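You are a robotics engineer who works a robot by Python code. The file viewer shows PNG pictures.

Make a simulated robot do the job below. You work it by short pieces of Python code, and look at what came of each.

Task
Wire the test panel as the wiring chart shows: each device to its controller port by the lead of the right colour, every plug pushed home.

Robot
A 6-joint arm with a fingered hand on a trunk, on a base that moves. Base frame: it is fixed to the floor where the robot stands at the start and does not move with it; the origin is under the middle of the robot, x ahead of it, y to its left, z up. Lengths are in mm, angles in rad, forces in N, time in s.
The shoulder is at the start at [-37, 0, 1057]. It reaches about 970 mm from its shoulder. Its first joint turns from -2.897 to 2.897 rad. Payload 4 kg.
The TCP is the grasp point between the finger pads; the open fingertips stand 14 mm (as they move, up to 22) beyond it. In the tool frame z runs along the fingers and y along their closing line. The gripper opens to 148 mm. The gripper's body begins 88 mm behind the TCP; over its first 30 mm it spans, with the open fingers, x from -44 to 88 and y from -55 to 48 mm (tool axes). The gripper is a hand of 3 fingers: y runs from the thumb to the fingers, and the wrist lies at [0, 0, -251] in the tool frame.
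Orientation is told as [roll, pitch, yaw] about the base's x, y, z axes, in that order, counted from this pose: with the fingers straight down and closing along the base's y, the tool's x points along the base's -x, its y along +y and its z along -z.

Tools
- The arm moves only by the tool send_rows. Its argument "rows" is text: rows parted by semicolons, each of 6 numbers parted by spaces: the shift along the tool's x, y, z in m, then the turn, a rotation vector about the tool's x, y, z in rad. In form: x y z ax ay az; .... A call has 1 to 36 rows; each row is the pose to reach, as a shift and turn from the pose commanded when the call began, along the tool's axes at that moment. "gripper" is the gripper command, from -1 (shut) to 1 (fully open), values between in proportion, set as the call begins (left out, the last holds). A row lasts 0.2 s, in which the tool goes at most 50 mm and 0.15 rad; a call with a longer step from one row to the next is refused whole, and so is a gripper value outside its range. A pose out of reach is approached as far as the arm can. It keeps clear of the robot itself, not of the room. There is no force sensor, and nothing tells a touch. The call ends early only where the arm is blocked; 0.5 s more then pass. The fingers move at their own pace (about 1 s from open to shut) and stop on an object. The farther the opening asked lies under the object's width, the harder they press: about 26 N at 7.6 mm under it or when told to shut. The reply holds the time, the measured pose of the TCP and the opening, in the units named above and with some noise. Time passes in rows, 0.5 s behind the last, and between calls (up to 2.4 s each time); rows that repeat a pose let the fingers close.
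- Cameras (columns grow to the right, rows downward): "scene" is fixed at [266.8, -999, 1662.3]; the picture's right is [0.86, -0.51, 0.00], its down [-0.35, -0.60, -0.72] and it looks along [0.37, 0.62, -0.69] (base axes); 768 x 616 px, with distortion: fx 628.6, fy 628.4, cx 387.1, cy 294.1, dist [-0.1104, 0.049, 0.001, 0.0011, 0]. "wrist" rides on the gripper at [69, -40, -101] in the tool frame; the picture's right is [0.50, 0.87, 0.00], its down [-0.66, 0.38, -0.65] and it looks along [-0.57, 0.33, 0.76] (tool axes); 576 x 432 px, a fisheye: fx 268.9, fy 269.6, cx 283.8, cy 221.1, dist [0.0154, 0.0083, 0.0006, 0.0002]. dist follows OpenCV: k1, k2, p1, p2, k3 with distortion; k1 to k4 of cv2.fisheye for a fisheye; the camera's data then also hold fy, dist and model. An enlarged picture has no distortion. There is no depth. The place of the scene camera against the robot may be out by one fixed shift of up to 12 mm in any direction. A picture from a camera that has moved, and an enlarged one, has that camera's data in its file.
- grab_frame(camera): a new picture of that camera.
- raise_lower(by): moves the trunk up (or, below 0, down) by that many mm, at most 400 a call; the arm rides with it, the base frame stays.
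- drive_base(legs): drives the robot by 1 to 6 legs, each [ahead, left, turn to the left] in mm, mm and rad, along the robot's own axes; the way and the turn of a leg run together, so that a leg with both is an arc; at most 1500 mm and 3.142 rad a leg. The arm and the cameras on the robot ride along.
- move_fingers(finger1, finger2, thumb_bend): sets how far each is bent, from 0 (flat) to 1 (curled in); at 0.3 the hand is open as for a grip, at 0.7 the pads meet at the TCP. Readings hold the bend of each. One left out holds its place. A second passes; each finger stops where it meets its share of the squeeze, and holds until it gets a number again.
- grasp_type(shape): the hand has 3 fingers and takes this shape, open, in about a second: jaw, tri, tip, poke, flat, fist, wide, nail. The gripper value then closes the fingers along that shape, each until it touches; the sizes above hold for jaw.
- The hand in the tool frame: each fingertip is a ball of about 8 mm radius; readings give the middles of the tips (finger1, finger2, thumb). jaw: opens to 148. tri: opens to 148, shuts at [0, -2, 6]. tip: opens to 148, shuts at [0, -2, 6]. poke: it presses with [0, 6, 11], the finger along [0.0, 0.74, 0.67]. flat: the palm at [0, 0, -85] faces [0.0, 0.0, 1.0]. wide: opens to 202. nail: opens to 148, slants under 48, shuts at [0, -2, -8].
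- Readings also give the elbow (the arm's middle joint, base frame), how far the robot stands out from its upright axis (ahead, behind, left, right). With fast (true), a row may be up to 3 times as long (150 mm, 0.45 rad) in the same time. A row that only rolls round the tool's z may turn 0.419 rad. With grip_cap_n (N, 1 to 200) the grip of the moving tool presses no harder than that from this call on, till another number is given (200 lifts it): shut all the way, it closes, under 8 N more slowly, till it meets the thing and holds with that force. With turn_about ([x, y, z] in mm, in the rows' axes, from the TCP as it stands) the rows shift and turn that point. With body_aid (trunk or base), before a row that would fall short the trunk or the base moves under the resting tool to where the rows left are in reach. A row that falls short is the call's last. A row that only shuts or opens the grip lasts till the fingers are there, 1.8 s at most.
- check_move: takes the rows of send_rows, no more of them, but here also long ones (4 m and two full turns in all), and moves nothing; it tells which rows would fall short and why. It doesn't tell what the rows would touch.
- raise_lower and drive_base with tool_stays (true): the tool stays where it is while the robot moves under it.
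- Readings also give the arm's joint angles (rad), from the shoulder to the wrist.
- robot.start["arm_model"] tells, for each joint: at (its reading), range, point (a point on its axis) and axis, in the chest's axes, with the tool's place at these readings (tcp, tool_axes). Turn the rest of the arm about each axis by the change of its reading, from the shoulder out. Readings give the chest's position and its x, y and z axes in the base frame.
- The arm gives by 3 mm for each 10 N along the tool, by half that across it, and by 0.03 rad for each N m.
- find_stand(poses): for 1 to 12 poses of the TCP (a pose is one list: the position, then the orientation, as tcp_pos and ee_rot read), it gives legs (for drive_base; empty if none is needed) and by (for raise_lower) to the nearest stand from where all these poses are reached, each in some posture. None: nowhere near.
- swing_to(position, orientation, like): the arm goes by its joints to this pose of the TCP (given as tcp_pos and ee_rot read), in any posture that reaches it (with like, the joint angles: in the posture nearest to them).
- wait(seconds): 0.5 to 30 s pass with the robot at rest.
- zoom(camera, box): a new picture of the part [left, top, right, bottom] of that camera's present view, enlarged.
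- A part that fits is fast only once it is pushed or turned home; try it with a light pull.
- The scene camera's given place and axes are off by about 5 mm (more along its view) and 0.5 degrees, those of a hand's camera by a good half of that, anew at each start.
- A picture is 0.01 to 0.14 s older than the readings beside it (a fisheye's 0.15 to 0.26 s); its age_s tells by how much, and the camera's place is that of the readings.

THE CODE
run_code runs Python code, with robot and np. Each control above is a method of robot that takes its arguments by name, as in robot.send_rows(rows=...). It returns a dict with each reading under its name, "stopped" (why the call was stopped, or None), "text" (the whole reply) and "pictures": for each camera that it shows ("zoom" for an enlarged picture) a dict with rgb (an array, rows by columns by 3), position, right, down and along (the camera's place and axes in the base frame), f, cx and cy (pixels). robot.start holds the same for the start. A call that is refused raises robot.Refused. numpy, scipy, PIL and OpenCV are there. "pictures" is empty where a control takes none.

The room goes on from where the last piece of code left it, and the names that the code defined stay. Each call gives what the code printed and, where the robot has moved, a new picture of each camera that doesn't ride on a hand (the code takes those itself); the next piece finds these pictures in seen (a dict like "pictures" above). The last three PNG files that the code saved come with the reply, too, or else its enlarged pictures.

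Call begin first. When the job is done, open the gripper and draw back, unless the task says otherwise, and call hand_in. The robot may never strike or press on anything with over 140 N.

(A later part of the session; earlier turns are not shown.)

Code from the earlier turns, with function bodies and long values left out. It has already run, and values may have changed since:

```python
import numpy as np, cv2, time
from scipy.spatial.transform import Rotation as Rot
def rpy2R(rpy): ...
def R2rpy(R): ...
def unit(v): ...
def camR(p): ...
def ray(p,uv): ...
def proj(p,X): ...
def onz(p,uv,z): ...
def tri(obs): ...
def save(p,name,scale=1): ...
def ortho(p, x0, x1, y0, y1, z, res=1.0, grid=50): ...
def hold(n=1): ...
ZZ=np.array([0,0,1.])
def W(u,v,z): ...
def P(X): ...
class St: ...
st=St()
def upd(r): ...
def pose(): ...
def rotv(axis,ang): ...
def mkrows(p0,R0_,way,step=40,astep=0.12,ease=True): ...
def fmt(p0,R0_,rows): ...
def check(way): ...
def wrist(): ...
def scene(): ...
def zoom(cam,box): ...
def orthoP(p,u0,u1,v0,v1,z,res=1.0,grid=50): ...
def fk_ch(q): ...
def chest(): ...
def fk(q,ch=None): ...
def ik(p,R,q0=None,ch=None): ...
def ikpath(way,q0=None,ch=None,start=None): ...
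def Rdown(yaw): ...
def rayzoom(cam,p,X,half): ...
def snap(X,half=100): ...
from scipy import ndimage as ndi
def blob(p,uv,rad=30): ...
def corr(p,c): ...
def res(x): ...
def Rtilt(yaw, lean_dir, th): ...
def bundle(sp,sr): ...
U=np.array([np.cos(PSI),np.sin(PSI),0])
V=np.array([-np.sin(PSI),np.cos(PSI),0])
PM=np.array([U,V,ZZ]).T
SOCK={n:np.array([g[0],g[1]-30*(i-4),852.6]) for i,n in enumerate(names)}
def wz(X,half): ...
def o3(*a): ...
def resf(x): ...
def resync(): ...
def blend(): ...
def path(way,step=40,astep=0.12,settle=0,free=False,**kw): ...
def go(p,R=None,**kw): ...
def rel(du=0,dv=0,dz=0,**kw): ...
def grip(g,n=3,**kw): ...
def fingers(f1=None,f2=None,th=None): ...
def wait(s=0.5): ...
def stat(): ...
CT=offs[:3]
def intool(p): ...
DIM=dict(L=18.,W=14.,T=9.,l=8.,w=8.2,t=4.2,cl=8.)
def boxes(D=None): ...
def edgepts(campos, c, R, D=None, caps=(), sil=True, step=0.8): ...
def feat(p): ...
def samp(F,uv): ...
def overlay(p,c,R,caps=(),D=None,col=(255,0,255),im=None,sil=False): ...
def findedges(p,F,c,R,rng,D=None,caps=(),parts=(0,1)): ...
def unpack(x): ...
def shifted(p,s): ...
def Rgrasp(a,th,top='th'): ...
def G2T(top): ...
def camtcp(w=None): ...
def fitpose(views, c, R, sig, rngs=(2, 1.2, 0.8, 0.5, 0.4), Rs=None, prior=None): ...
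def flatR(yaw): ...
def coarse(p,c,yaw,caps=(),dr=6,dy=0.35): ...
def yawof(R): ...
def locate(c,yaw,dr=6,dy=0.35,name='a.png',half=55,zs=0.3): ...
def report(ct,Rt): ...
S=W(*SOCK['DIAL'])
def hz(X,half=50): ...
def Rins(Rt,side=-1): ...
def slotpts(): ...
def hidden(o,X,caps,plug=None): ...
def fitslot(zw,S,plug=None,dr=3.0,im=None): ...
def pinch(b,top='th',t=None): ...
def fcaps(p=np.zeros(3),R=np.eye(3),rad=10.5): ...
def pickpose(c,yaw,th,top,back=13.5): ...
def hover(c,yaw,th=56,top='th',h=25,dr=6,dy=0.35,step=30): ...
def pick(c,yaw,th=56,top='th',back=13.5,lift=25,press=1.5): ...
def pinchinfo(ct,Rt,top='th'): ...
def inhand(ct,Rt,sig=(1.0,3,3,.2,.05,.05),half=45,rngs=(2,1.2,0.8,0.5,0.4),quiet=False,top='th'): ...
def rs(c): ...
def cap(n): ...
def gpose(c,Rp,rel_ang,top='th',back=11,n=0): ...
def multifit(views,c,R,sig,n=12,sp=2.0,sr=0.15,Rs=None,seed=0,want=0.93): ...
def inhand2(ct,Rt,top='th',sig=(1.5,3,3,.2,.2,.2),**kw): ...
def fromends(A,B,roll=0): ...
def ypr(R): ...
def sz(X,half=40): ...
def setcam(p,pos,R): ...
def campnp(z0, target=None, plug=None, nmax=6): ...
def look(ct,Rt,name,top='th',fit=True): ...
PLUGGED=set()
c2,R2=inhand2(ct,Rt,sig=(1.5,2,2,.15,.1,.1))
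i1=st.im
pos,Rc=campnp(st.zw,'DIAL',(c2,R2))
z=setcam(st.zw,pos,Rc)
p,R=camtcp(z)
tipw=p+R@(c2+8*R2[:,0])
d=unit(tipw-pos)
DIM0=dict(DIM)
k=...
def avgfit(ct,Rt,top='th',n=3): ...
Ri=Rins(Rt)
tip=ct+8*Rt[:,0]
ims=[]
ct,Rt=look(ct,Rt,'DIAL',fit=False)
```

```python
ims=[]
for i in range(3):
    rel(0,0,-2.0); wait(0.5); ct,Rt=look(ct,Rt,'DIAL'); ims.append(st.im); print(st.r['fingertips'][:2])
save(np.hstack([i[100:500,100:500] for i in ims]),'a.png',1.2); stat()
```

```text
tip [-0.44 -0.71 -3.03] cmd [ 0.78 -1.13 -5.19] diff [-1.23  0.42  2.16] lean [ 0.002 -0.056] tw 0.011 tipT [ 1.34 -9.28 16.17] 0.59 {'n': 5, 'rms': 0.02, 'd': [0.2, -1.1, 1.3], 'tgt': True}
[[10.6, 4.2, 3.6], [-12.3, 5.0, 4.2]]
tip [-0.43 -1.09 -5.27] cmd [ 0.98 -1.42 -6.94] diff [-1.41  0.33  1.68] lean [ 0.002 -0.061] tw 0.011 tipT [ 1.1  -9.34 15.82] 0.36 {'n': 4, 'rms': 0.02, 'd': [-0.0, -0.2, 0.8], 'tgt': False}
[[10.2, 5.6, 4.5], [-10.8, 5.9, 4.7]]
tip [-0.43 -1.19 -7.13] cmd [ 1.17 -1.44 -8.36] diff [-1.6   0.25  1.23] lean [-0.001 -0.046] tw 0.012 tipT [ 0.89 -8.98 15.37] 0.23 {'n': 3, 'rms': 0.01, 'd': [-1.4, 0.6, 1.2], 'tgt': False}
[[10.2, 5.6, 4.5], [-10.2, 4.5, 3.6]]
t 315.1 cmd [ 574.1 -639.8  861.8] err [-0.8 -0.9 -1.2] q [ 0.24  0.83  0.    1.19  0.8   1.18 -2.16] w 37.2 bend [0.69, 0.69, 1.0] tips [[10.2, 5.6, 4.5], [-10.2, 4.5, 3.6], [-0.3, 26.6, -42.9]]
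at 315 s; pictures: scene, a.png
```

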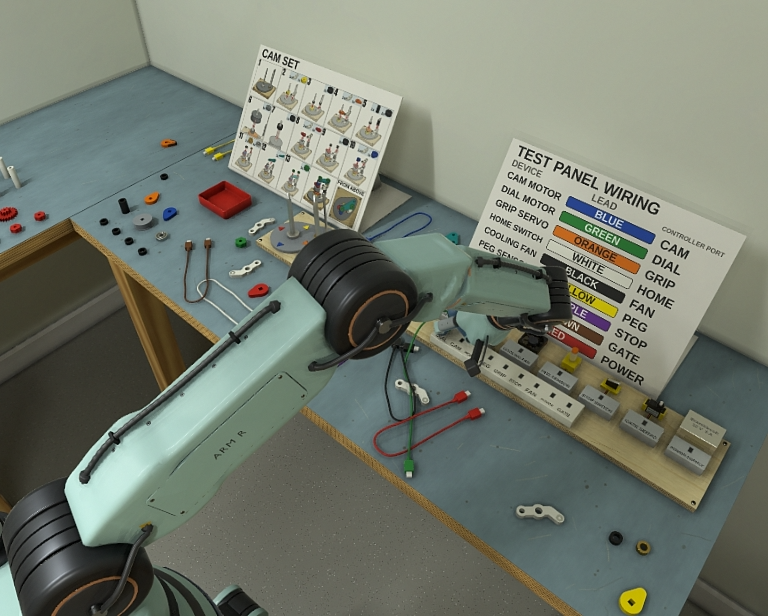

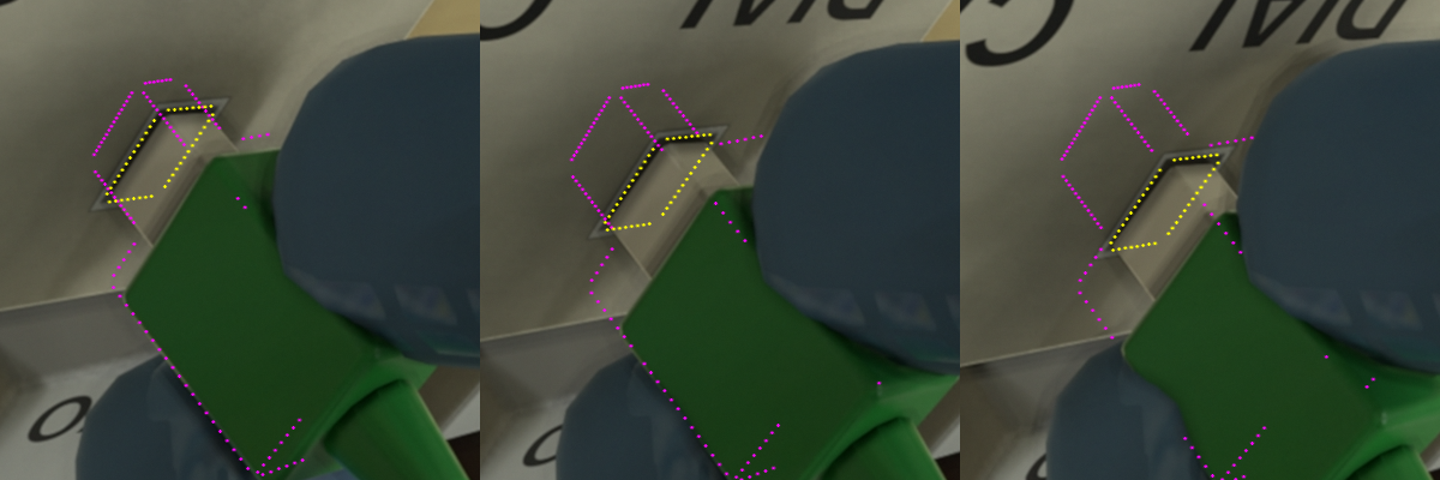

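```python
def plugw(name,depth=2,side=-1):
    n=side*V; a=-ZZ; return W(*SOCK[name])+ZZ*(8-depth), np.array([a,np.cross(n,a),n]).T
def findedges(p,F,c,R,rng,D=None,caps=(),parts=(0,1)):
    X,Dd,N,I=edgepts(p['position'],c,R,D,caps); k=np.isin(I,parts)
    if getattr(st,'zmin',None) is not None: k&=(c+X@R.T)[:,2]>st.zmin
    X,Dd,N,I=X[k],Dd[k],N[k],I[k]
    uv=proj(p,c+X@R.T); t=proj(p,c+(X+Dd)@R.T)-uv; t/=np.linalg.norm(t,axis=1)[:,None]; n=np.c_[t[:,1],-t[:,0]]
    sc=p['f']/np.linalg.norm(c-p['position'])
    n*=np.sign(((proj(p,c+(X+N)@R.T)-uv)*n).sum(1))[:,None]
    ss=np.arange(-rng*sc,rng*sc+.01,0.5)
    pr=sum(samp(F,uv[:,None]+ss[None,:,None]*n[:,None]+o*t[:,None]) for o in(-2,0,2))/3
    g=np.linalg.norm(ndi.gaussian_filter1d(pr,2.5,axis=1,order=1,mode='nearest'),axis=2)
    gw=g*np.exp(-0.5*(ss/(rng*sc*0.9))**2); j=gw.argmax(1)
    ok=(j>0)&(j<len(ss)-1)&(uv.min(1)>3)&(uv[:,0]<F.shape[1]-3)&(uv[:,1]<F.shape[0]-3)
    wgt=np.clip(g[np.arange(len(j)),j]/0.02,0,1)*ok
    return X,uv+ss[j][:,None]*n,n,wgt,sc,I
def seated(name,depth=2,side=-1,half=45):
    c,Rp=plugw(name,depth,side); z=wz(c+ZZ*6,half); PLUGGED.add(name); pos,Rc=campnp(z); z=setcam(z,pos,Rc); p,R=camtcp(z); caps=fcaps(p,R,10)
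    st.zmin=SOCK[name][2]+0.8; best=None
    for d in [0,-2,2,-4,4]:
        if not -1<=depth+d<=9: continue
        c2,R2,info=fitpose([(z,caps)],c-ZZ*d,Rp,(0.5,0.5,4,.1,.1,.05),Rs=PM,prior=(c,Rp))
        if best is None or info['good']>best[2]['good']+0.02: best=(c2,R2,info)
    st.zmin=None; c2,R2,info=best; st.im=overlay(z,c2,R2,caps); Rw=PM.T@R2
    print(name,'shoulder above top',P(c2-W(*SOCK[name])).round(2),'lean',Rw[:2,0].round(3),'tw',Rw[0,2].round(3),info,st.pnp['n']); st.seat=(c2,R2); st.ptool=(p,R)
    return c2,R2
c2,R2=seated('DIAL'); save(st.im,'a.png'); p,R=st.ptool; pinchinfo(R.T@(c2-p),R.T@R2)
```

```text
DIAL shoulder above top [-0.01 -0.07  6.43] lean [ 0.011 -0.016] tw -0.069 {'n': 41, 'good': 0.93} 3
tips in plug frame [[-3.8, -10.4, -3.2], [-4.5, 9.9, -1.7]]
at 315 s; pictures: a.png
```

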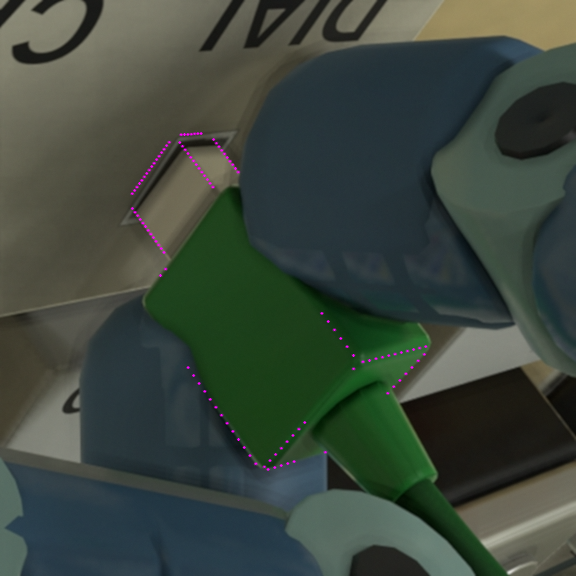

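```python
cap(25); pinch(0.76); wait(0.5); stat(); ims=[]
c2,R2=seated('DIAL'); ims.append(st.im)
for i in range(2):
    rel(0,0,-2); wait(0.5); stat(); c2,R2=seated('DIAL',3); ims.append(st.im); p,R=st.ptool; pinchinfo(R.T@(c2-p),R.T@R2); print(P(p-st.cmd[0]))
save(np.hstack(ims),'a.png',0.8)
```

```text
t 317.3 cmd [ 574.1 -639.8  861.8] err [-0.4 -0.7  1.1] q [ 0.24  0.83  0.    1.19  0.8   1.18 -2.16] w 35.4 bend [0.7, 0.7, 1.0] tips [[8.6, 2.9, 4.4], [-9.5, 2.9, 4.1], [0.8, 28.1, -39.1]]
DIAL shoulder above top [ 0.5  -0.33  5.78] lean [0.    0.055] tw -0.045 {'n': 28, 'good': 0.93} 3
t 318.3 cmd [ 574.1 -639.8  859.8] err [-0.9  0.   2.3] q [ 0.24  0.83  0.    1.19  0.8   1.18 -2.17] w 35.2 bend [0.7, 0.7, 1.0] tips [[8.6, 2.9, 4.4], [-9.5, 2.9, 4.1], [0.8, 28.1, -39.1]]
DIAL shoulder above top [ 0.33 -0.32  5.71] lean [0.004 0.029] tw -0.049 {'n': 27, 'good': 0.96} 3
tips in plug frame [[-2.9, -9.2, -2.3], [-4.0, 8.8, -1.6]]
[-1.631  0.88   3.386]
t 319.3 cmd [ 574.1 -639.8  857.8] err [-0.1 -0.   2.8] q [ 0.24  0.83  0.    1.19  0.8   1.18 -2.17] w 34.9 bend [0.7, 0.7, 1.0] tips [[8.6, 2.9, 4.4], [-8.7, 2.8, 4.1], [0.8, 28.1, -39.1]]
DIAL shoulder above top [ 0.31 -0.3   4.91] lean [-0.027  0.017] tw -0.037 {'n': 18, 'good': 0.89} 3
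tips in plug frame [[-2.5, -9.3, -1.9], [-4.0, 7.9, -1.0]]
[-1.679  0.454  4.425]
at 319 s; pictures: scene, a.png
```

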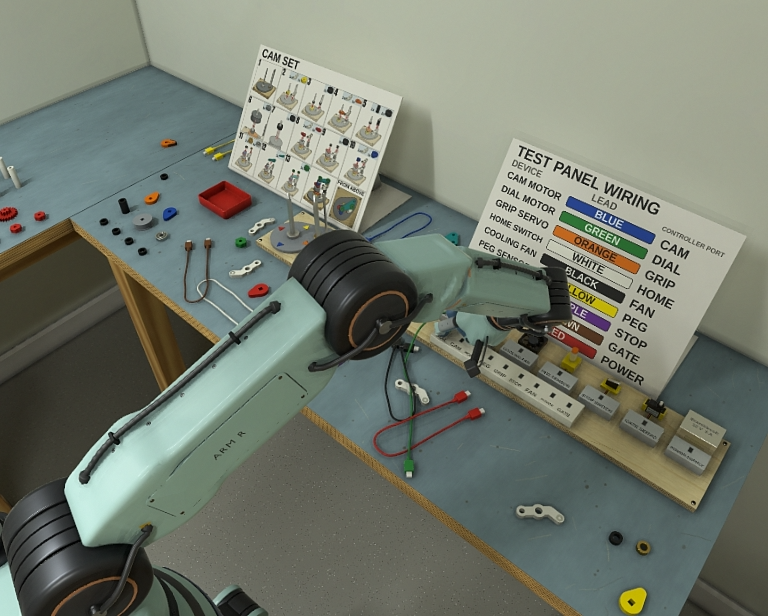

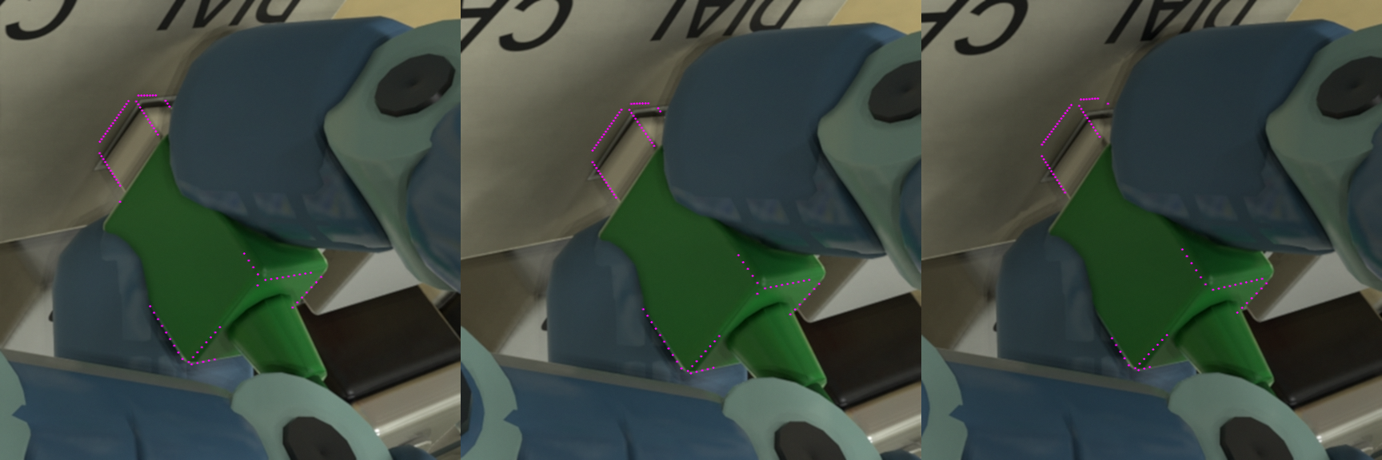

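```python
rel(0,0,3.5); cap(8); pinch(0.66); wait(0.5); stat(); ims=[]
c2,R2=seated('DIAL',3); ims.append(st.im)
pinch(0.61); wait(1); stat(); c2,R2=seated('DIAL',3); ims.append(st.im)
save(np.hstack(ims),'a.png',0.9)
```

```text
t 322.3 cmd [ 574.1 -639.8  861.3] err [-0.6 -1.   0.7] q [ 0.24  0.83  0.    1.19  0.8   1.18 -2.17] w 35.9 bend [0.66, 0.66, 1.0] tips [[14.3, 8.2, 6.3], [-14.7, 8.4, 6.0], [0.1, 29.0, -38.2]]
DIAL shoulder above top [ 0.   -0.43  5.17] lean [0.039 0.054] tw -0.034 {'n': 67, 'good': 0.81} 3
t 324.6 cmd [ 574.1 -639.8  861.3] err [-0.6 -1.   0.7] q [ 0.24  0.83  0.    1.19  0.8   1.18 -2.17] w 36.3 bend [0.61, 0.61, 1.0] tips [[21.3, 11.4, 5.9], [-21.3, 12.5, 5.6], [-0.3, 29.6, -38.5]]
DIAL shoulder above top [ 0.14 -0.43  5.15] lean [0.02 0.05] tw -0.02 {'n': 78, 'good': 0.99} 3
at 325 s; pictures: scene, a.png
```

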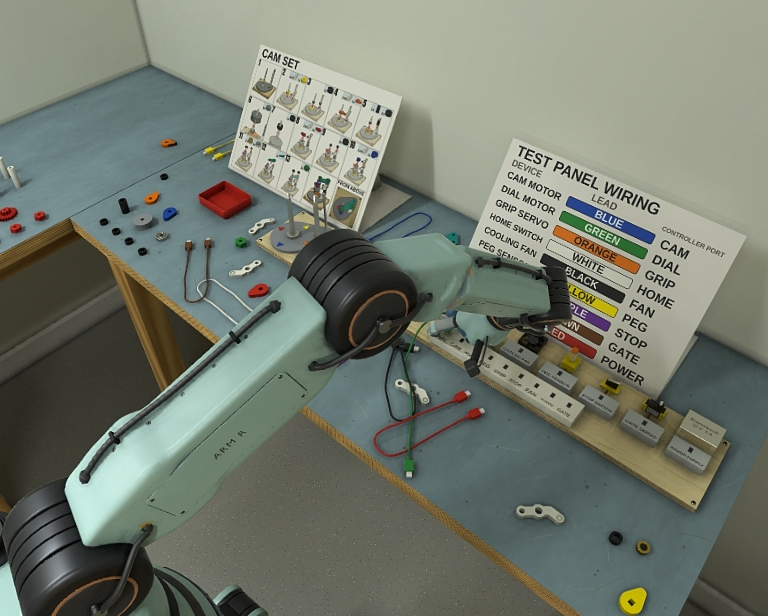

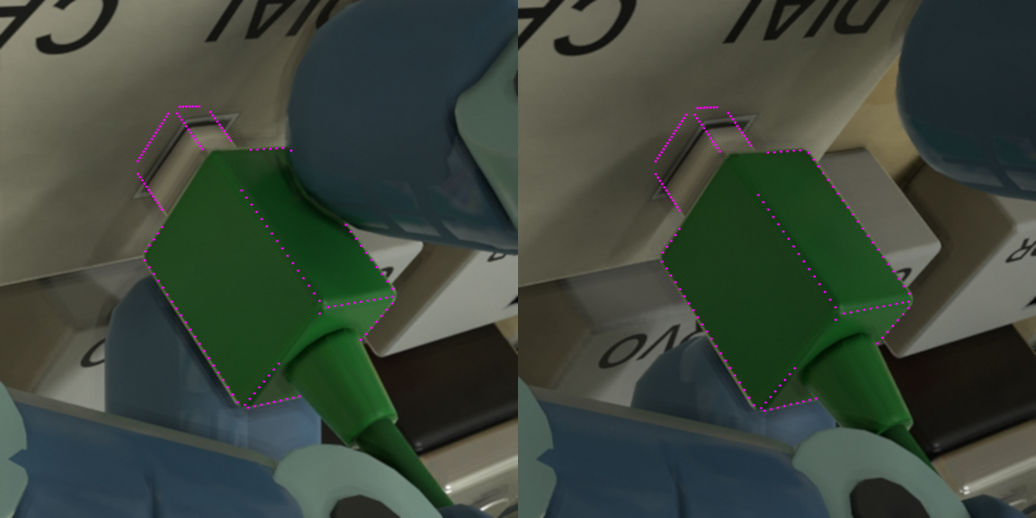

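```python
rel(0,-32,18,step=10); cap(20); pinch(0.6,t=0.55); wait(0.5)
Rv=Rdown(0); PM2=np.array([0,4.5,5.5])
top=S+ZZ*(5.2+18)
go(top+ZZ*12+W(0,-28,0)-Rv@PM2,Rv,step=15,astep=0.1)
go(top+ZZ*12-Rv@PM2,Rv,step=8); wait(0.5); stat()
ims=[]; c2,R2=seated('DIAL',3); ims.append(st.im); p,R=st.ptool; print(P(p-st.cmd[0]))
pinch(0.66); wait(0.5); stat(); ims.append(hz(np.array([0,4,18.]),45)[0]['rgb'])
save(np.hstack(ims),'a.png',0.9)
save(sz(S+ZZ*30,45),'b.png')
```

```text
t 332.3 cmd [ 573.2 -640.   893.3] err [-1.4 -0.2 -0.4] q [-0.01  0.71  0.    1.15  0.    1.1  -1.56] w 39.1 bend [0.6, 0.6, 0.55] tips [[21.3, 12.5, 6.3], [-23.3, 13.0, 5.8], [-0.4, -35.6, 6.4]]
DIAL shoulder above top [ 0.18 -0.62  4.79] lean [0.024 0.062] tw -0.024 {'n': 79, 'good': 1.0} 5
[-1.873 -0.27   0.269]
t 333.7 cmd [ 573.2 -640.   893.3] err [-1.3 -0.2 -0.4] q [-0.01  0.71  0.    1.15  0.    1.1  -1.56] w 31.0 bend [0.66, 0.66, 0.55] tips [[13.5, 8.1, 5.8], [-14.1, 7.6, 5.8], [-0.4, -35.6, 6.4]]
at 334 s; pictures: scene, a.png, b.png
```

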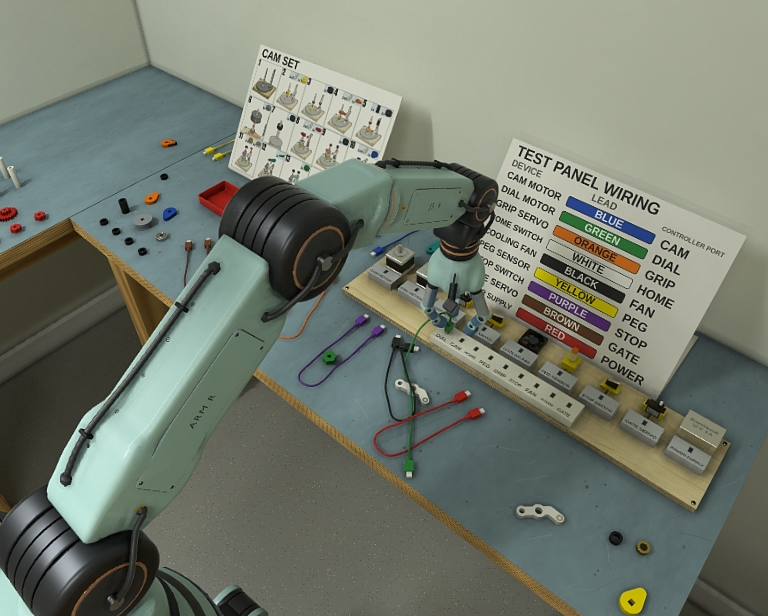

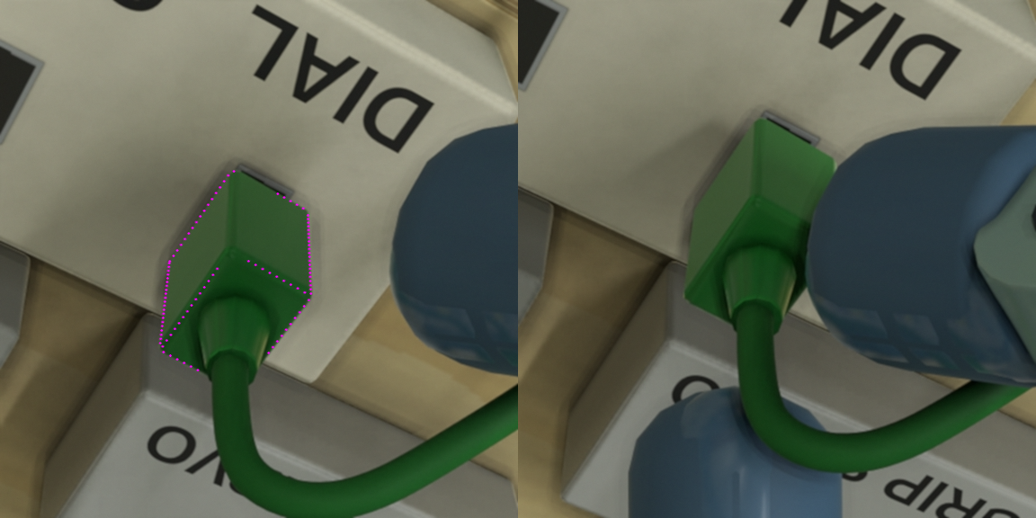

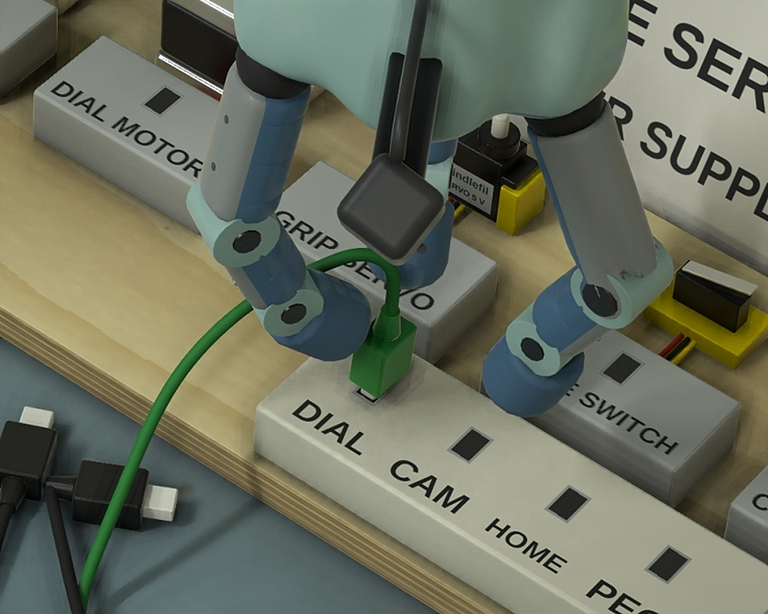

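```python
rel(1.9,0,-3); cap(6); pinch(0.71); wait(0.5); stat(); ims=[]
def pushlook(name):
    z=wz(W(*SOCK[name])+ZZ*12,40); pos,Rc=campnp(z); p,R=camtcp(setcam(z,pos,Rc)); T=np.array(st.r['fingertips'])
    print('give',P(p-st.cmd[0]).round(1),'tips',[P(p+R@t-W(*SOCK[name])).round(1).tolist() for t in T[:2]])
    zs=sz(W(*SOCK[name])+ZZ*14,18)
    return np.vstack([z['rgb'],cv2.resize(zs['rgb'],(576,460))])
ims.append(pushlook('DIAL'))
for dz in [4,3,3]:
    rel(0,0,-dz,step=2); wait(0.5); ims.append(pushlook('DIAL'))
save(np.hstack(ims),'a.png',0.6)
```

```text
t 337.2 cmd [ 575.1 -640.   890.3] err [ 0.1 -0.3  0.5] q [-0.01  0.72  0.    1.14  0.    1.1  -1.56] w 26.9 bend [0.68, 0.7, 0.55] tips [[9.5, 5.2, 6.9], [-8.0, 4.3, 6.1], [-0.4, -35.6, 6.4]]
give [-1.7 -0.7  0.9] tips [[-9.2, -0.0, 31.7], [8.3, -1.0, 32.5]]
give [-1.8 -0.7  2.2] tips [[-6.2, -0.2, 31.8], [5.6, -0.6, 30.7]]
give [-1.6 -0.4  2.9] tips [[-6.2, -2.4, 28.8], [4.3, -1.7, 29.9]]
give [-1.8 -0.7  3.7] tips [[-7.6, -3.8, 26.8], [3.2, -4.1, 28.8]]
at 342 s; pictures: scene, a.png
```

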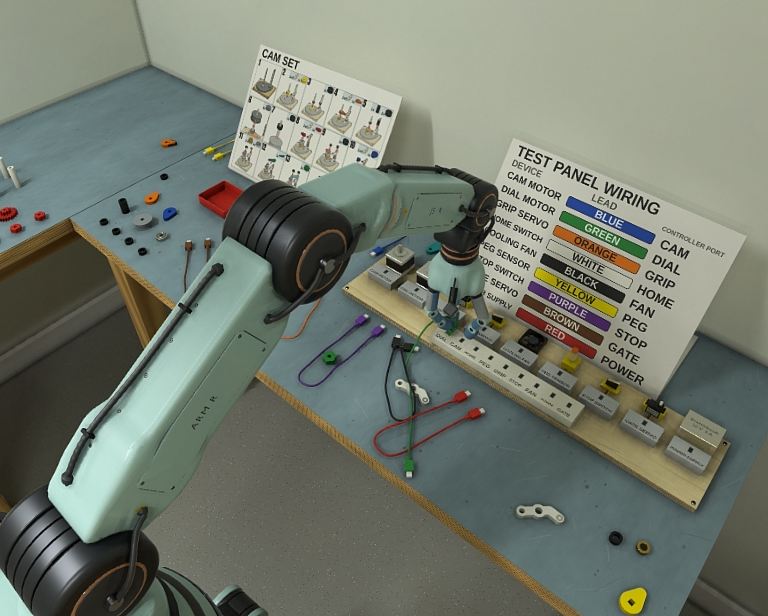

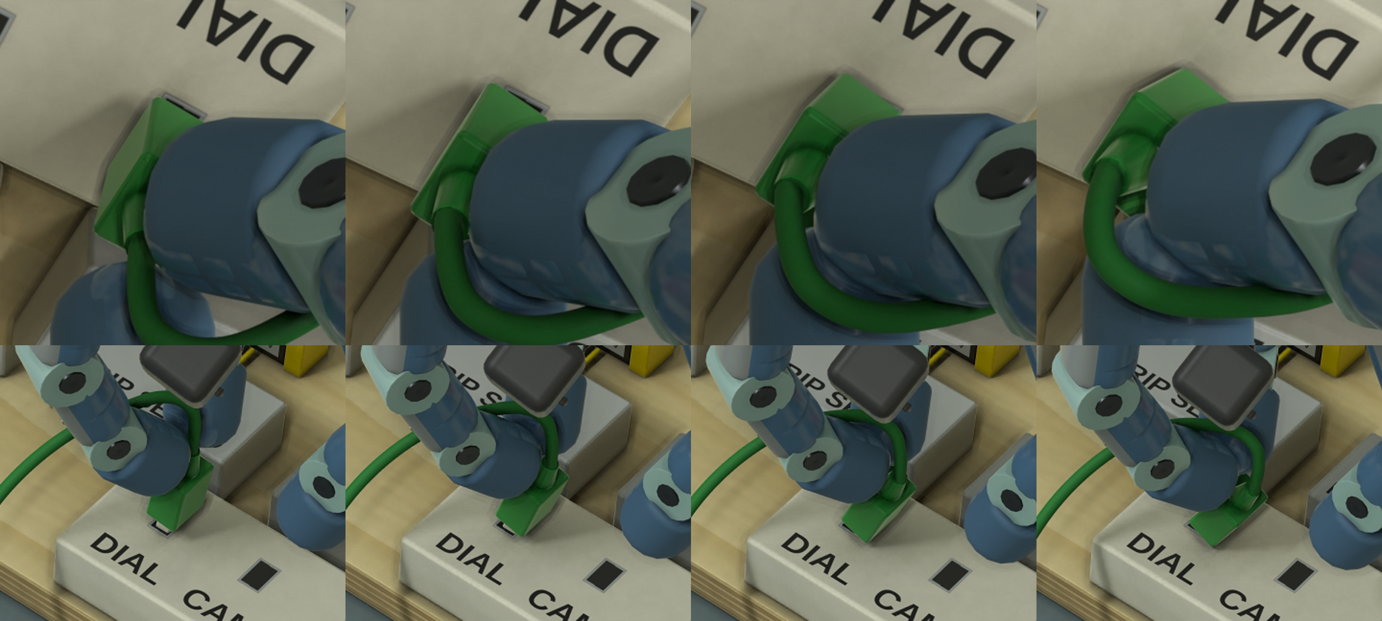

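```python
rel(0,0,12,step=4); pinch(0.6); wait(0.5); stat()
zw=wz(S+ZZ*12,40); zs=sz(S+ZZ*14,18)
save(np.hstack([zw['rgb'],zs['rgb'][:576]]),'a.png',0.8)
```

```text
t 345.3 cmd [ 575.1 -640.   892.3] err [-0.1  0.2 -0.6] q [-0.01  0.72  0.    1.13  0.    1.11 -1.56] w 32.6 bend [0.65, 0.67, 0.55] tips [[16.2, 9.0, 5.5], [-13.1, 7.8, 3.7], [-0.4, -35.6, 6.4]]
at 345 s; pictures: scene, a.png
```

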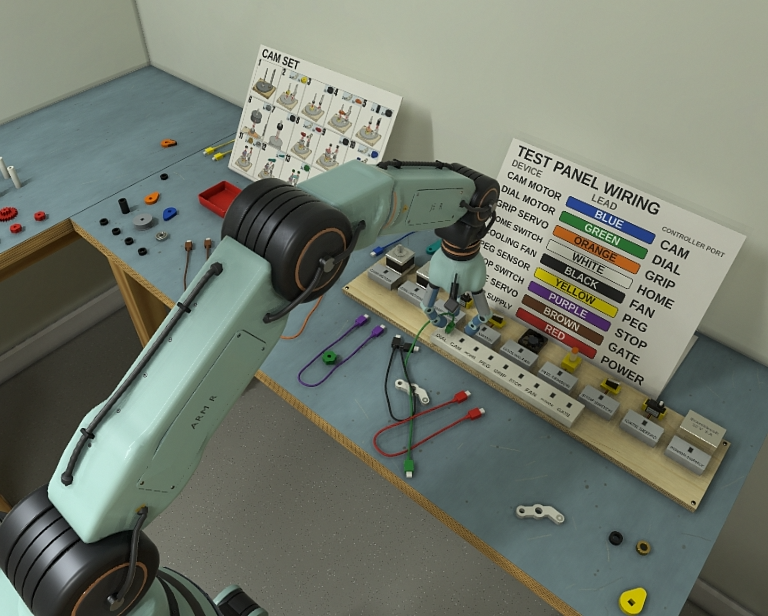

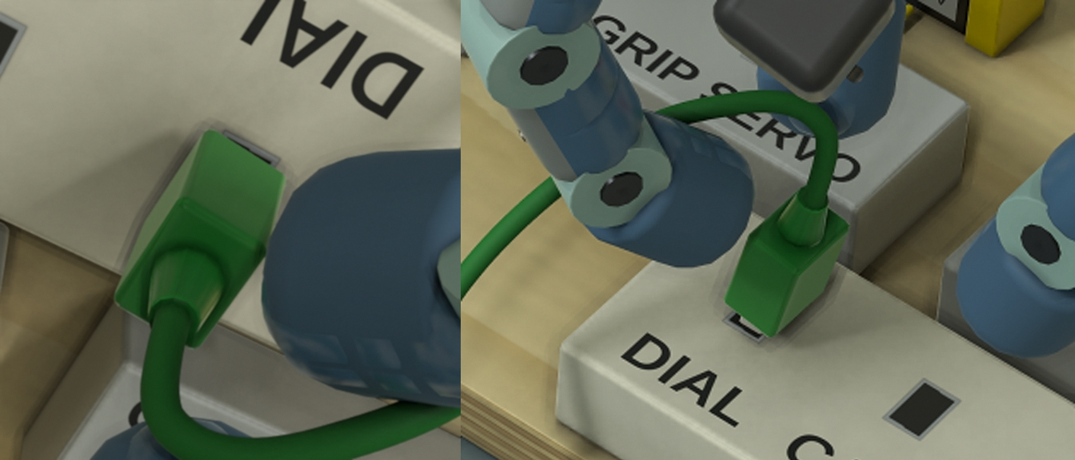

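```python
cap(14); fingers(0.62,0.62,0.62); wait(0.5)
c2,R2=seated('DIAL',3); p,R=st.ptool; e=p-st.cmd[0]; print(P(e))
go(S+ZZ*(4.5+18+8+5.5)-e,Rv,step=5); fingers(0.66,0.66,0.66); fingers(0.72,0.72,0.72); wait(0.5); stat()
def pushlook(name):
    z=wz(W(*SOCK[name])+ZZ*12,40); pos,Rc=campnp(z); p,R=camtcp(setcam(z,pos,Rc)); T=np.array(st.r['fingertips'])
    print('give',P(p-st.cmd[0]).round(1),'tips',[P(p+R@t-W(*SOCK[name])).round(1).tolist() for t in T])
    zs=sz(W(*SOCK[name])+ZZ*14,18)
    return np.vstack([z['rgb'],cv2.resize(zs['rgb'],(576,460))])
ims=[pushlook('DIAL')]
for dz in [4,3,3]:
    rel(0,0,-dz,step=2); wait(0.5); ims.append(pushlook('DIAL'))
save(np.hstack(ims),'a.png',0.6)
```

```text
DIAL shoulder above top [ 0.68 -0.37  4.27] lean [0.26 0.17] tw 0.086 {'n': 96, 'good': 0.64} 5
[-0.723 -0.805 -0.136]
t 351.5 cmd [ 573.9 -634.7  888.7] err [-0.1 -1.1 -0.8] q [-0.02  0.72  0.    1.14 -0.    1.1  -1.56] w 0.0 bend [0.7, 0.71, 0.71] tips [[7.9, 2.1, 4.8], [-7.4, 0.0, 5.0], [-0.3, -3.7, 1.9]]
give [-1.2 -0.8  0.4] tips [[-8.3, 2.1, 31.7], [7.0, -0.1, 31.5], [-0.1, -3.7, 34.6]]
give [-1.3 -1.1  2.3] tips [[-5.4, 2.7, 30.4], [7.0, 2.0, 30.0], [-1.0, -5.6, 31.0]]
pose error [-0.617 -1.147  5.964] t: 353.9
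tcp_pos: [743.3, -424.9, 887.7]
ee_rot: [0.002, -0.006, 0.314]
width: 0.0
shape: fingers
bend: [0.71, 0.71, 0.72]
fingertips: [[4.9, 3.0, 4.0], [-7.5, 2.3, 4.5], [0.4, -5.3, 3.4]]
joint angle
give [-1.2 -1.2  5.3] tips [[-5.4, 2.6, 30.4], [7.0, 1.9, 30.0], [-0.9, -5.7, 31.0]]
pose error [-0.396 -1.114  8.664] t: 355.0
tcp_pos: [743.5, -424.8, 887.4]
ee_rot: [0.004, -0.006, 0.317]
width: 0.0
shape: fingers
bend: [0.72, 0.71, 0.72]
fingertips: [[4.9, 3.0, 4.0], [-7.5, 2.3, 4.5], [0.4, -5.3, 3.4]]
joint angle
give [-1.1 -1.   7.9] tips [[-5.3, 2.9, 30.0], [7.1, 2.1, 29.6], [-0.8, -5.4, 30.7]]
at 356 s; pictures: scene, a.png
```

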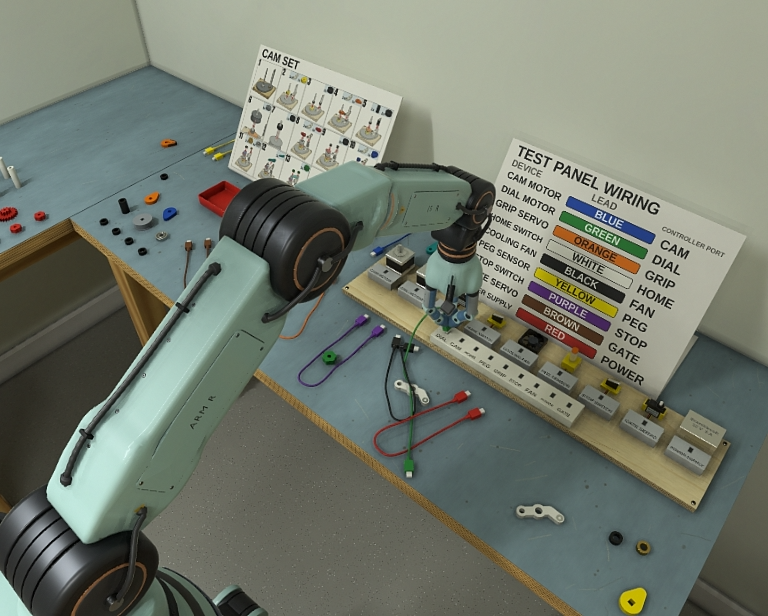

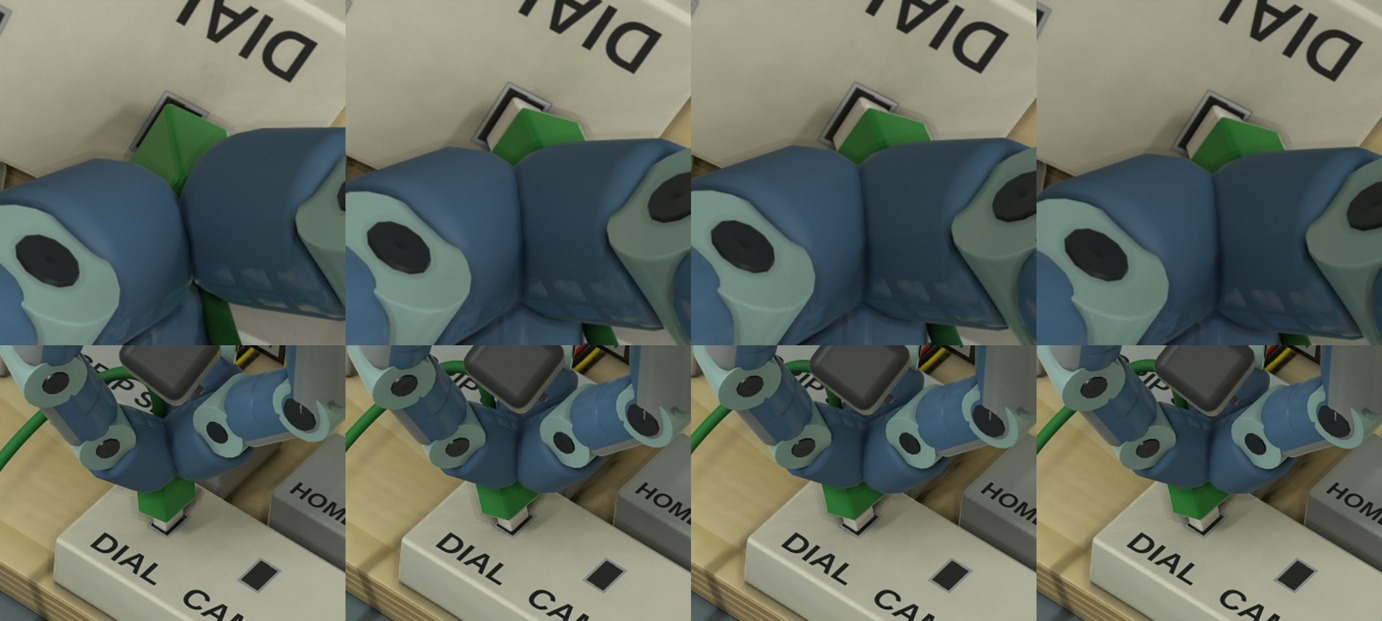

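```python
rel(0,0,9,step=3); wait(0.5); fingers(0.61,0.61,0.58); wait(1); stat()
c2,R2=seated('DIAL',2); i1=st.im
zs=sz(S+ZZ*14,16); st.zmin=853.4; c3,R3,info=fitpose([(zs,fcaps(*st.ptool,rad=10))],c2,R2,(0.7,0.7,2,.1,.1,.05),Rs=PM); st.zmin=None
print(P(c3-S),(PM.T@R3)[:2,0],(PM.T@R3)[0,2],info)
save(np.hstack([i1,overlay(zs,c3,R3)[:576]]),'a.png',0.8)
ims=[]
for k in ['CAM','HOME']:
    z=wz(W(*SOCK[k]),20); ims.append((np.clip(z['rgb']/110.,0,1)**0.7*255).astype(np.uint8))
save(np.hstack(ims),'b.png',0.8)
```

```text
t 359.2 cmd [ 573.9 -634.7  887.7] err [ 0.3 -0.7  0.3] q [-0.02  0.72  0.    1.14 -0.    1.1  -1.56] w 34.3 bend [0.61, 0.61, 0.57] tips [[20.7, 12.1, 6.2], [-20.9, 12.8, 6.4], [0.5, -31.5, 5.3]]
DIAL shoulder above top [-0.5   0.47  5.1 ] lean [ 0.165 -0.051] tw 0.005 {'n': 86, 'good': 0.72} 5
[-0.694  1.393  6.801] [ 0.139 -0.11 ] 0.047156863934156114 {'n': 73, 'good': 0.82}
at 359 s; pictures: scene, a.png, b.png
```

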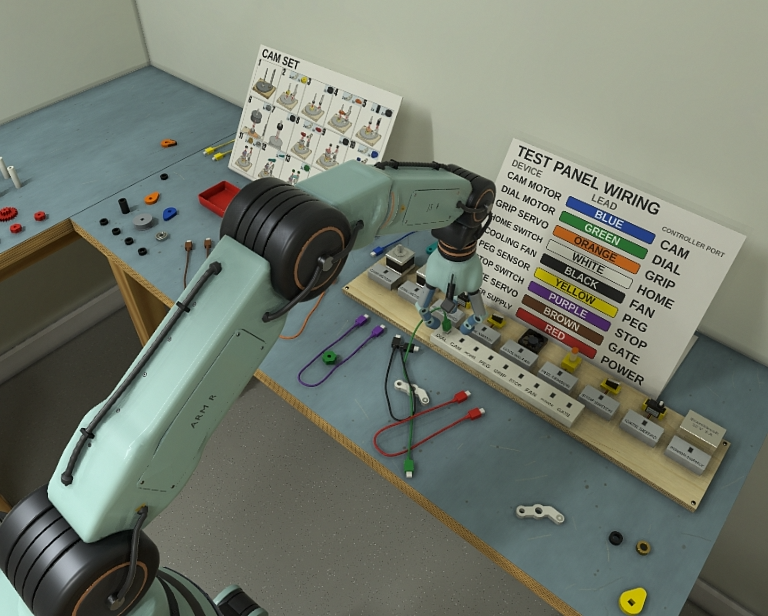

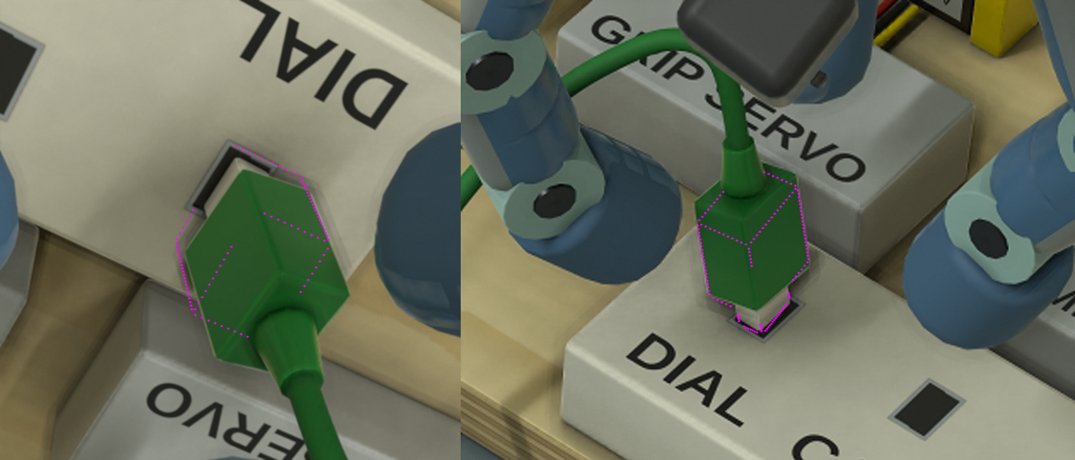

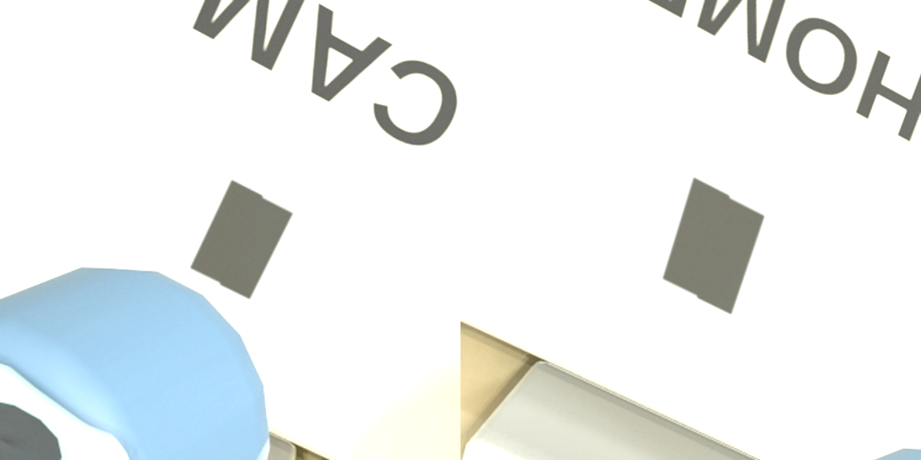

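```python
zw=wz(S+ZZ*12,40); pos,Rc=campnp(zw); zw=setcam(zw,pos,Rc); pt=camtcp(zw); caps=fcaps(*pt,rad=10)
st.zmin=853.4
c0,R0p=plugw('DIAL',1)
c3,R3,info=multifit([(zw,caps),(zs,caps)],c0+W(0,1.5,0),rotv(U,-0.15)@R0p,(2,2,2,.3,.3,.15),n=25,sp=1,Rs=PM); st.zmin=None
print(P(c3-S),P(c3+8*R3[:,0]-S),(PM.T@R3)[:2,0],(PM.T@R3)[0,2],info)
save(np.hstack([overlay(zw,c3,R3),overlay(zs,c3,R3)[:576]]),'a.png',0.8)
ims=[]
for k in ['CAM','HOME']:
    z=wz(W(*SOCK[k]),20); z=setcam(z,pos,Rc); u,v,_=SOCK[k]; ims.append(np.clip(orthoP(z,u-7,u+7,v-6,v+6,852.6,res=0.03,grid=0)*1.5,0,255).astype(np.uint8))
save(np.hstack(ims),'b.png')
```

```text
[0.572 2.149 4.869] [ 0.3    0.007 -2.834] [-0.034 -0.268] 0.01705390914034294 {'n': 143, 'good': 1.0}
at 359 s; pictures: a.png, b.png
```

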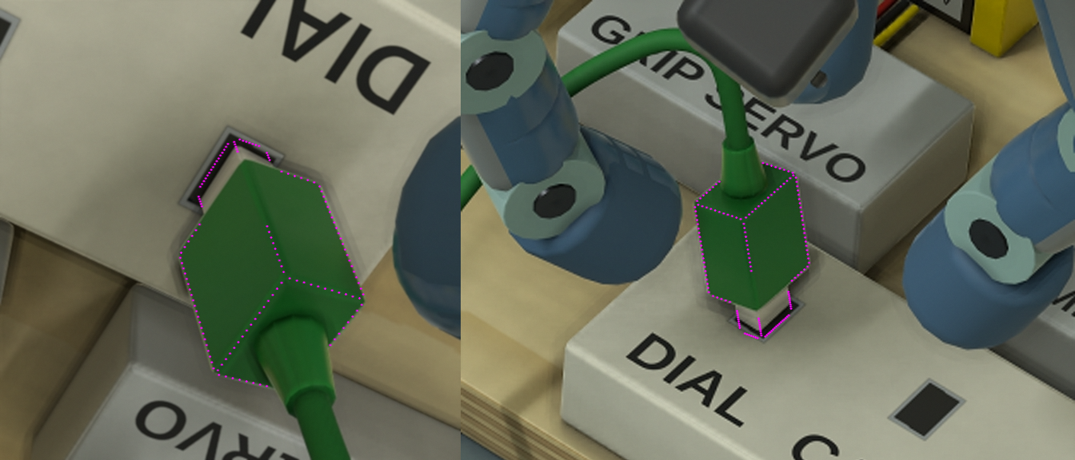

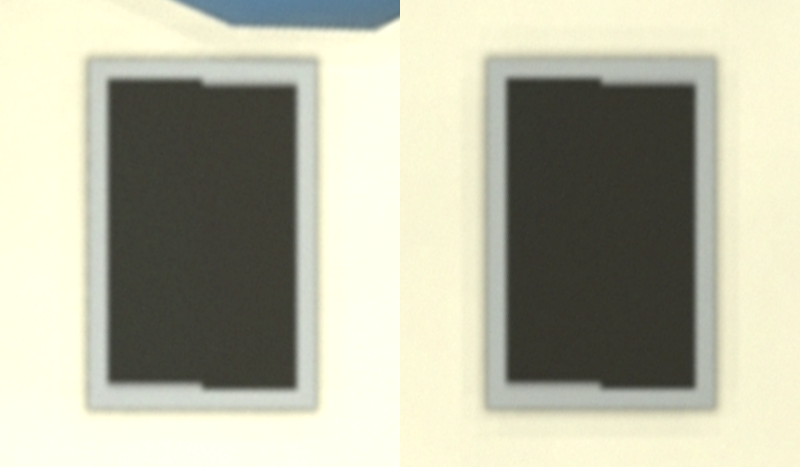

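```python
def seated(name,depth=2,side=-1,half=42,prev=None,usescene=False):
    c,Rp=prev or plugw(name,depth,side); Sx=W(*SOCK[name]); z=wz(Sx+ZZ*11,half); PLUGGED.add(name); pos,Rc=campnp(z,nmax=4); z=setcam(z,pos,Rc); p,R=camtcp(z); caps=fcaps(p,R,10)
    vs=[(z,caps)]
    if usescene: zs=sz(Sx+ZZ*12,16); vs.append((zs,caps))
    st.zmin=SOCK[name][2]+0.8
    try: c2,R2,info=multifit(vs,c,Rp,(0.7,0.7,3,.15,.15,.08),n=10,sp=1.2,sr=0.08,Rs=PM,want=0.9)
    finally: st.zmin=None
    st.im=overlay(z,c2,R2,caps); Rw=PM.T@R2
    if usescene: st.im=np.vstack([st.im,cv2.resize(overlay(zs,c2,R2,caps),(576,460))])
    T=np.array(st.r['fingertips'])
    print(name,'shoulder',P(c2-Sx).round(2),'lean',Rw[:2,0].round(3),'tw',Rw[0,2].round(3),info,'give',P(p-st.cmd[0]).round(1),'tips',[P(p+R@t-Sx).round(1).tolist() for t in T[:2]]); st.seat=(c2,R2); st.ptool=(p,R)
    return c2,R2
fingers(th=0.5); e=pt[0]-st.cmd[0]
pin=c3-14.5*R3[:,0]
go(pin-Rv@np.array([0,7.5,5.5])-e,Rv,step=5); pinch(0.645); cap(9); pinch(0.75); wait(1); ims=[]
pr=seated('DIAL',prev=(c3,R3),usescene=True); ims.append(st.im)
lean=(PM.T@pr[1])[:2,0]
rel(lean[0]*21,lean[1]*21,0,step=2); wait(0.5)
pr=seated('DIAL',3,usescene=True); ims.append(st.im)
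save(np.hstack(ims),'a.png',0.7)
```

```text
DIAL shoulder [0.25 1.2  5.74] lean [-0.035 -0.164] tw 0.004 {'n': 83, 'good': 0.98} give [-1.2 -0.4 -0.2] tips [[-12.0, 3.6, 17.9], [14.4, 4.9, 18.7]]
DIAL shoulder [0.31 0.42 5.47] lean [-0.019 -0.056] tw 0.009 {'n': 71, 'good': 1.0} give [-1.6 -0.   0.4] tips [[-13.1, 0.5, 18.5], [13.3, 1.8, 19.4]]
at 365 s; pictures: scene, a.png
```

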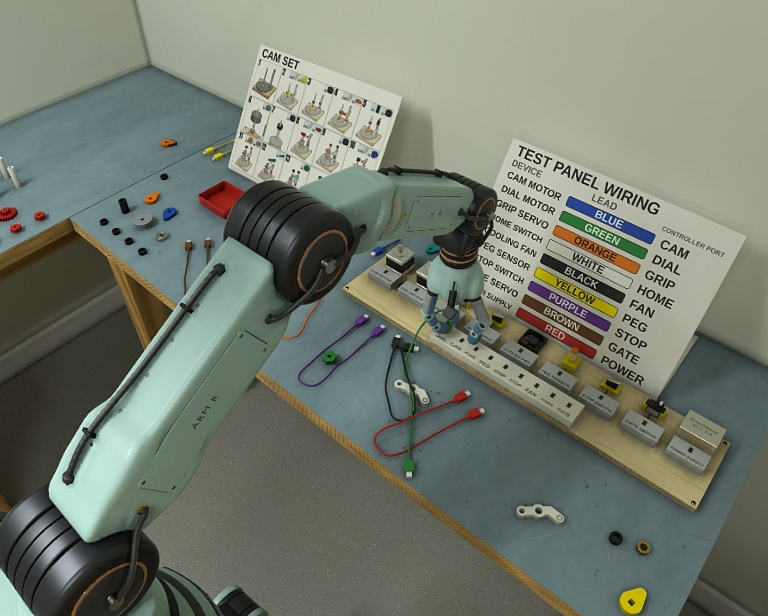

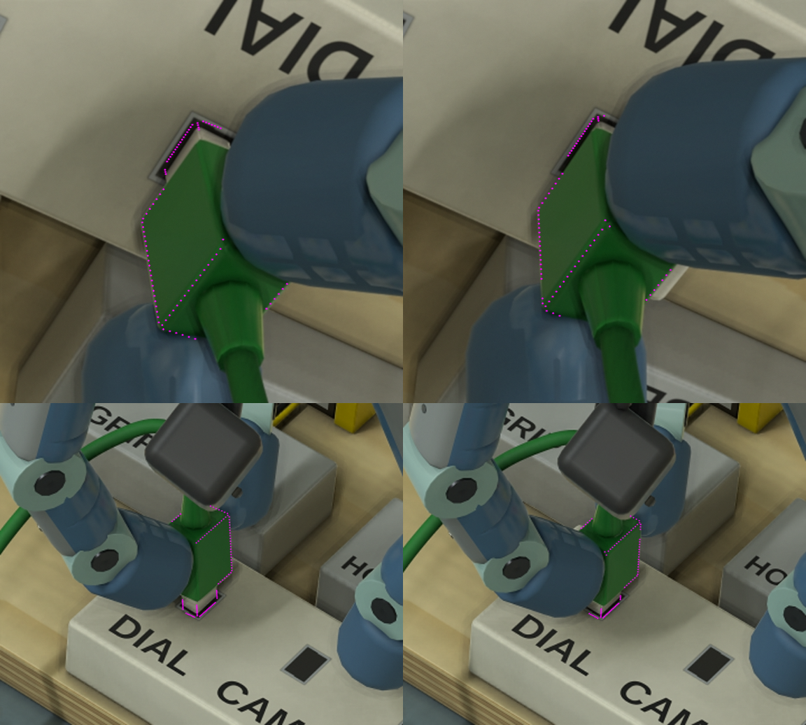

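```python
cap(22); pinch(0.76); wait(1); ims=[]
pr=seated('DIAL',prev=pr,usescene=True)
lean=(PM.T@pr[1])[:2,0]; rel(lean[0]*20,lean[1]*20,0,step=2); wait(0.5)
pr=seated('DIAL',prev=pr,usescene=True); ims.append(st.im)
for i in range(3):
    lean=(PM.T@pr[1])[:2,0]; rel(np.clip(lean[0]*10,-1,1),np.clip(lean[1]*10,-1,1),-2,step=2); wait(0.3+0.2)
    pr=seated('DIAL',prev=pr,usescene=True); ims.append(st.im)
save(np.hstack(ims),'a.png',0.6)
```

```text
DIAL shoulder [ 0.34 -0.4   5.59] lean [-0.035  0.042] tw 0.032 {'n': 64, 'good': 1.0} give [-1.6  0.   0.5] tips [[-12.1, -0.8, 19.4], [11.6, -0.7, 19.2]]
DIAL shoulder [ 0.22 -0.48  5.79] lean [-0.031  0.043] tw 0.031 {'n': 64, 'good': 1.0} give [-0.9 -0.8  0.5] tips [[-12.2, -0.8, 19.4], [11.5, -0.7, 19.2]]
DIAL shoulder [-0.11 -0.3   6.05] lean [-0.007  0.01 ] tw 0.025 {'n': 61, 'good': 1.0} give [-0.9 -0.3  2. ] tips [[-12.5, -0.7, 19.6], [11.3, 0.3, 18.7]]
DIAL shoulder [ 0.19 -0.12  5.11] lean [-0.007  0.018] tw 0.016 {'n': 66, 'good': 1.0} give [-1.1 -0.7  3.4] tips [[-12.8, -1.0, 19.0], [11.8, 0.7, 18.8]]
DIAL shoulder [-0.25 -0.3   4.55] lean [0.006 0.016] tw 0.013 {'n': 75, 'good': 0.97} give [-1.1 -0.5  3.7] tips [[-12.9, -0.7, 17.2], [11.7, 1.0, 17.1]]
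at 372 s; pictures: scene, a.png
```

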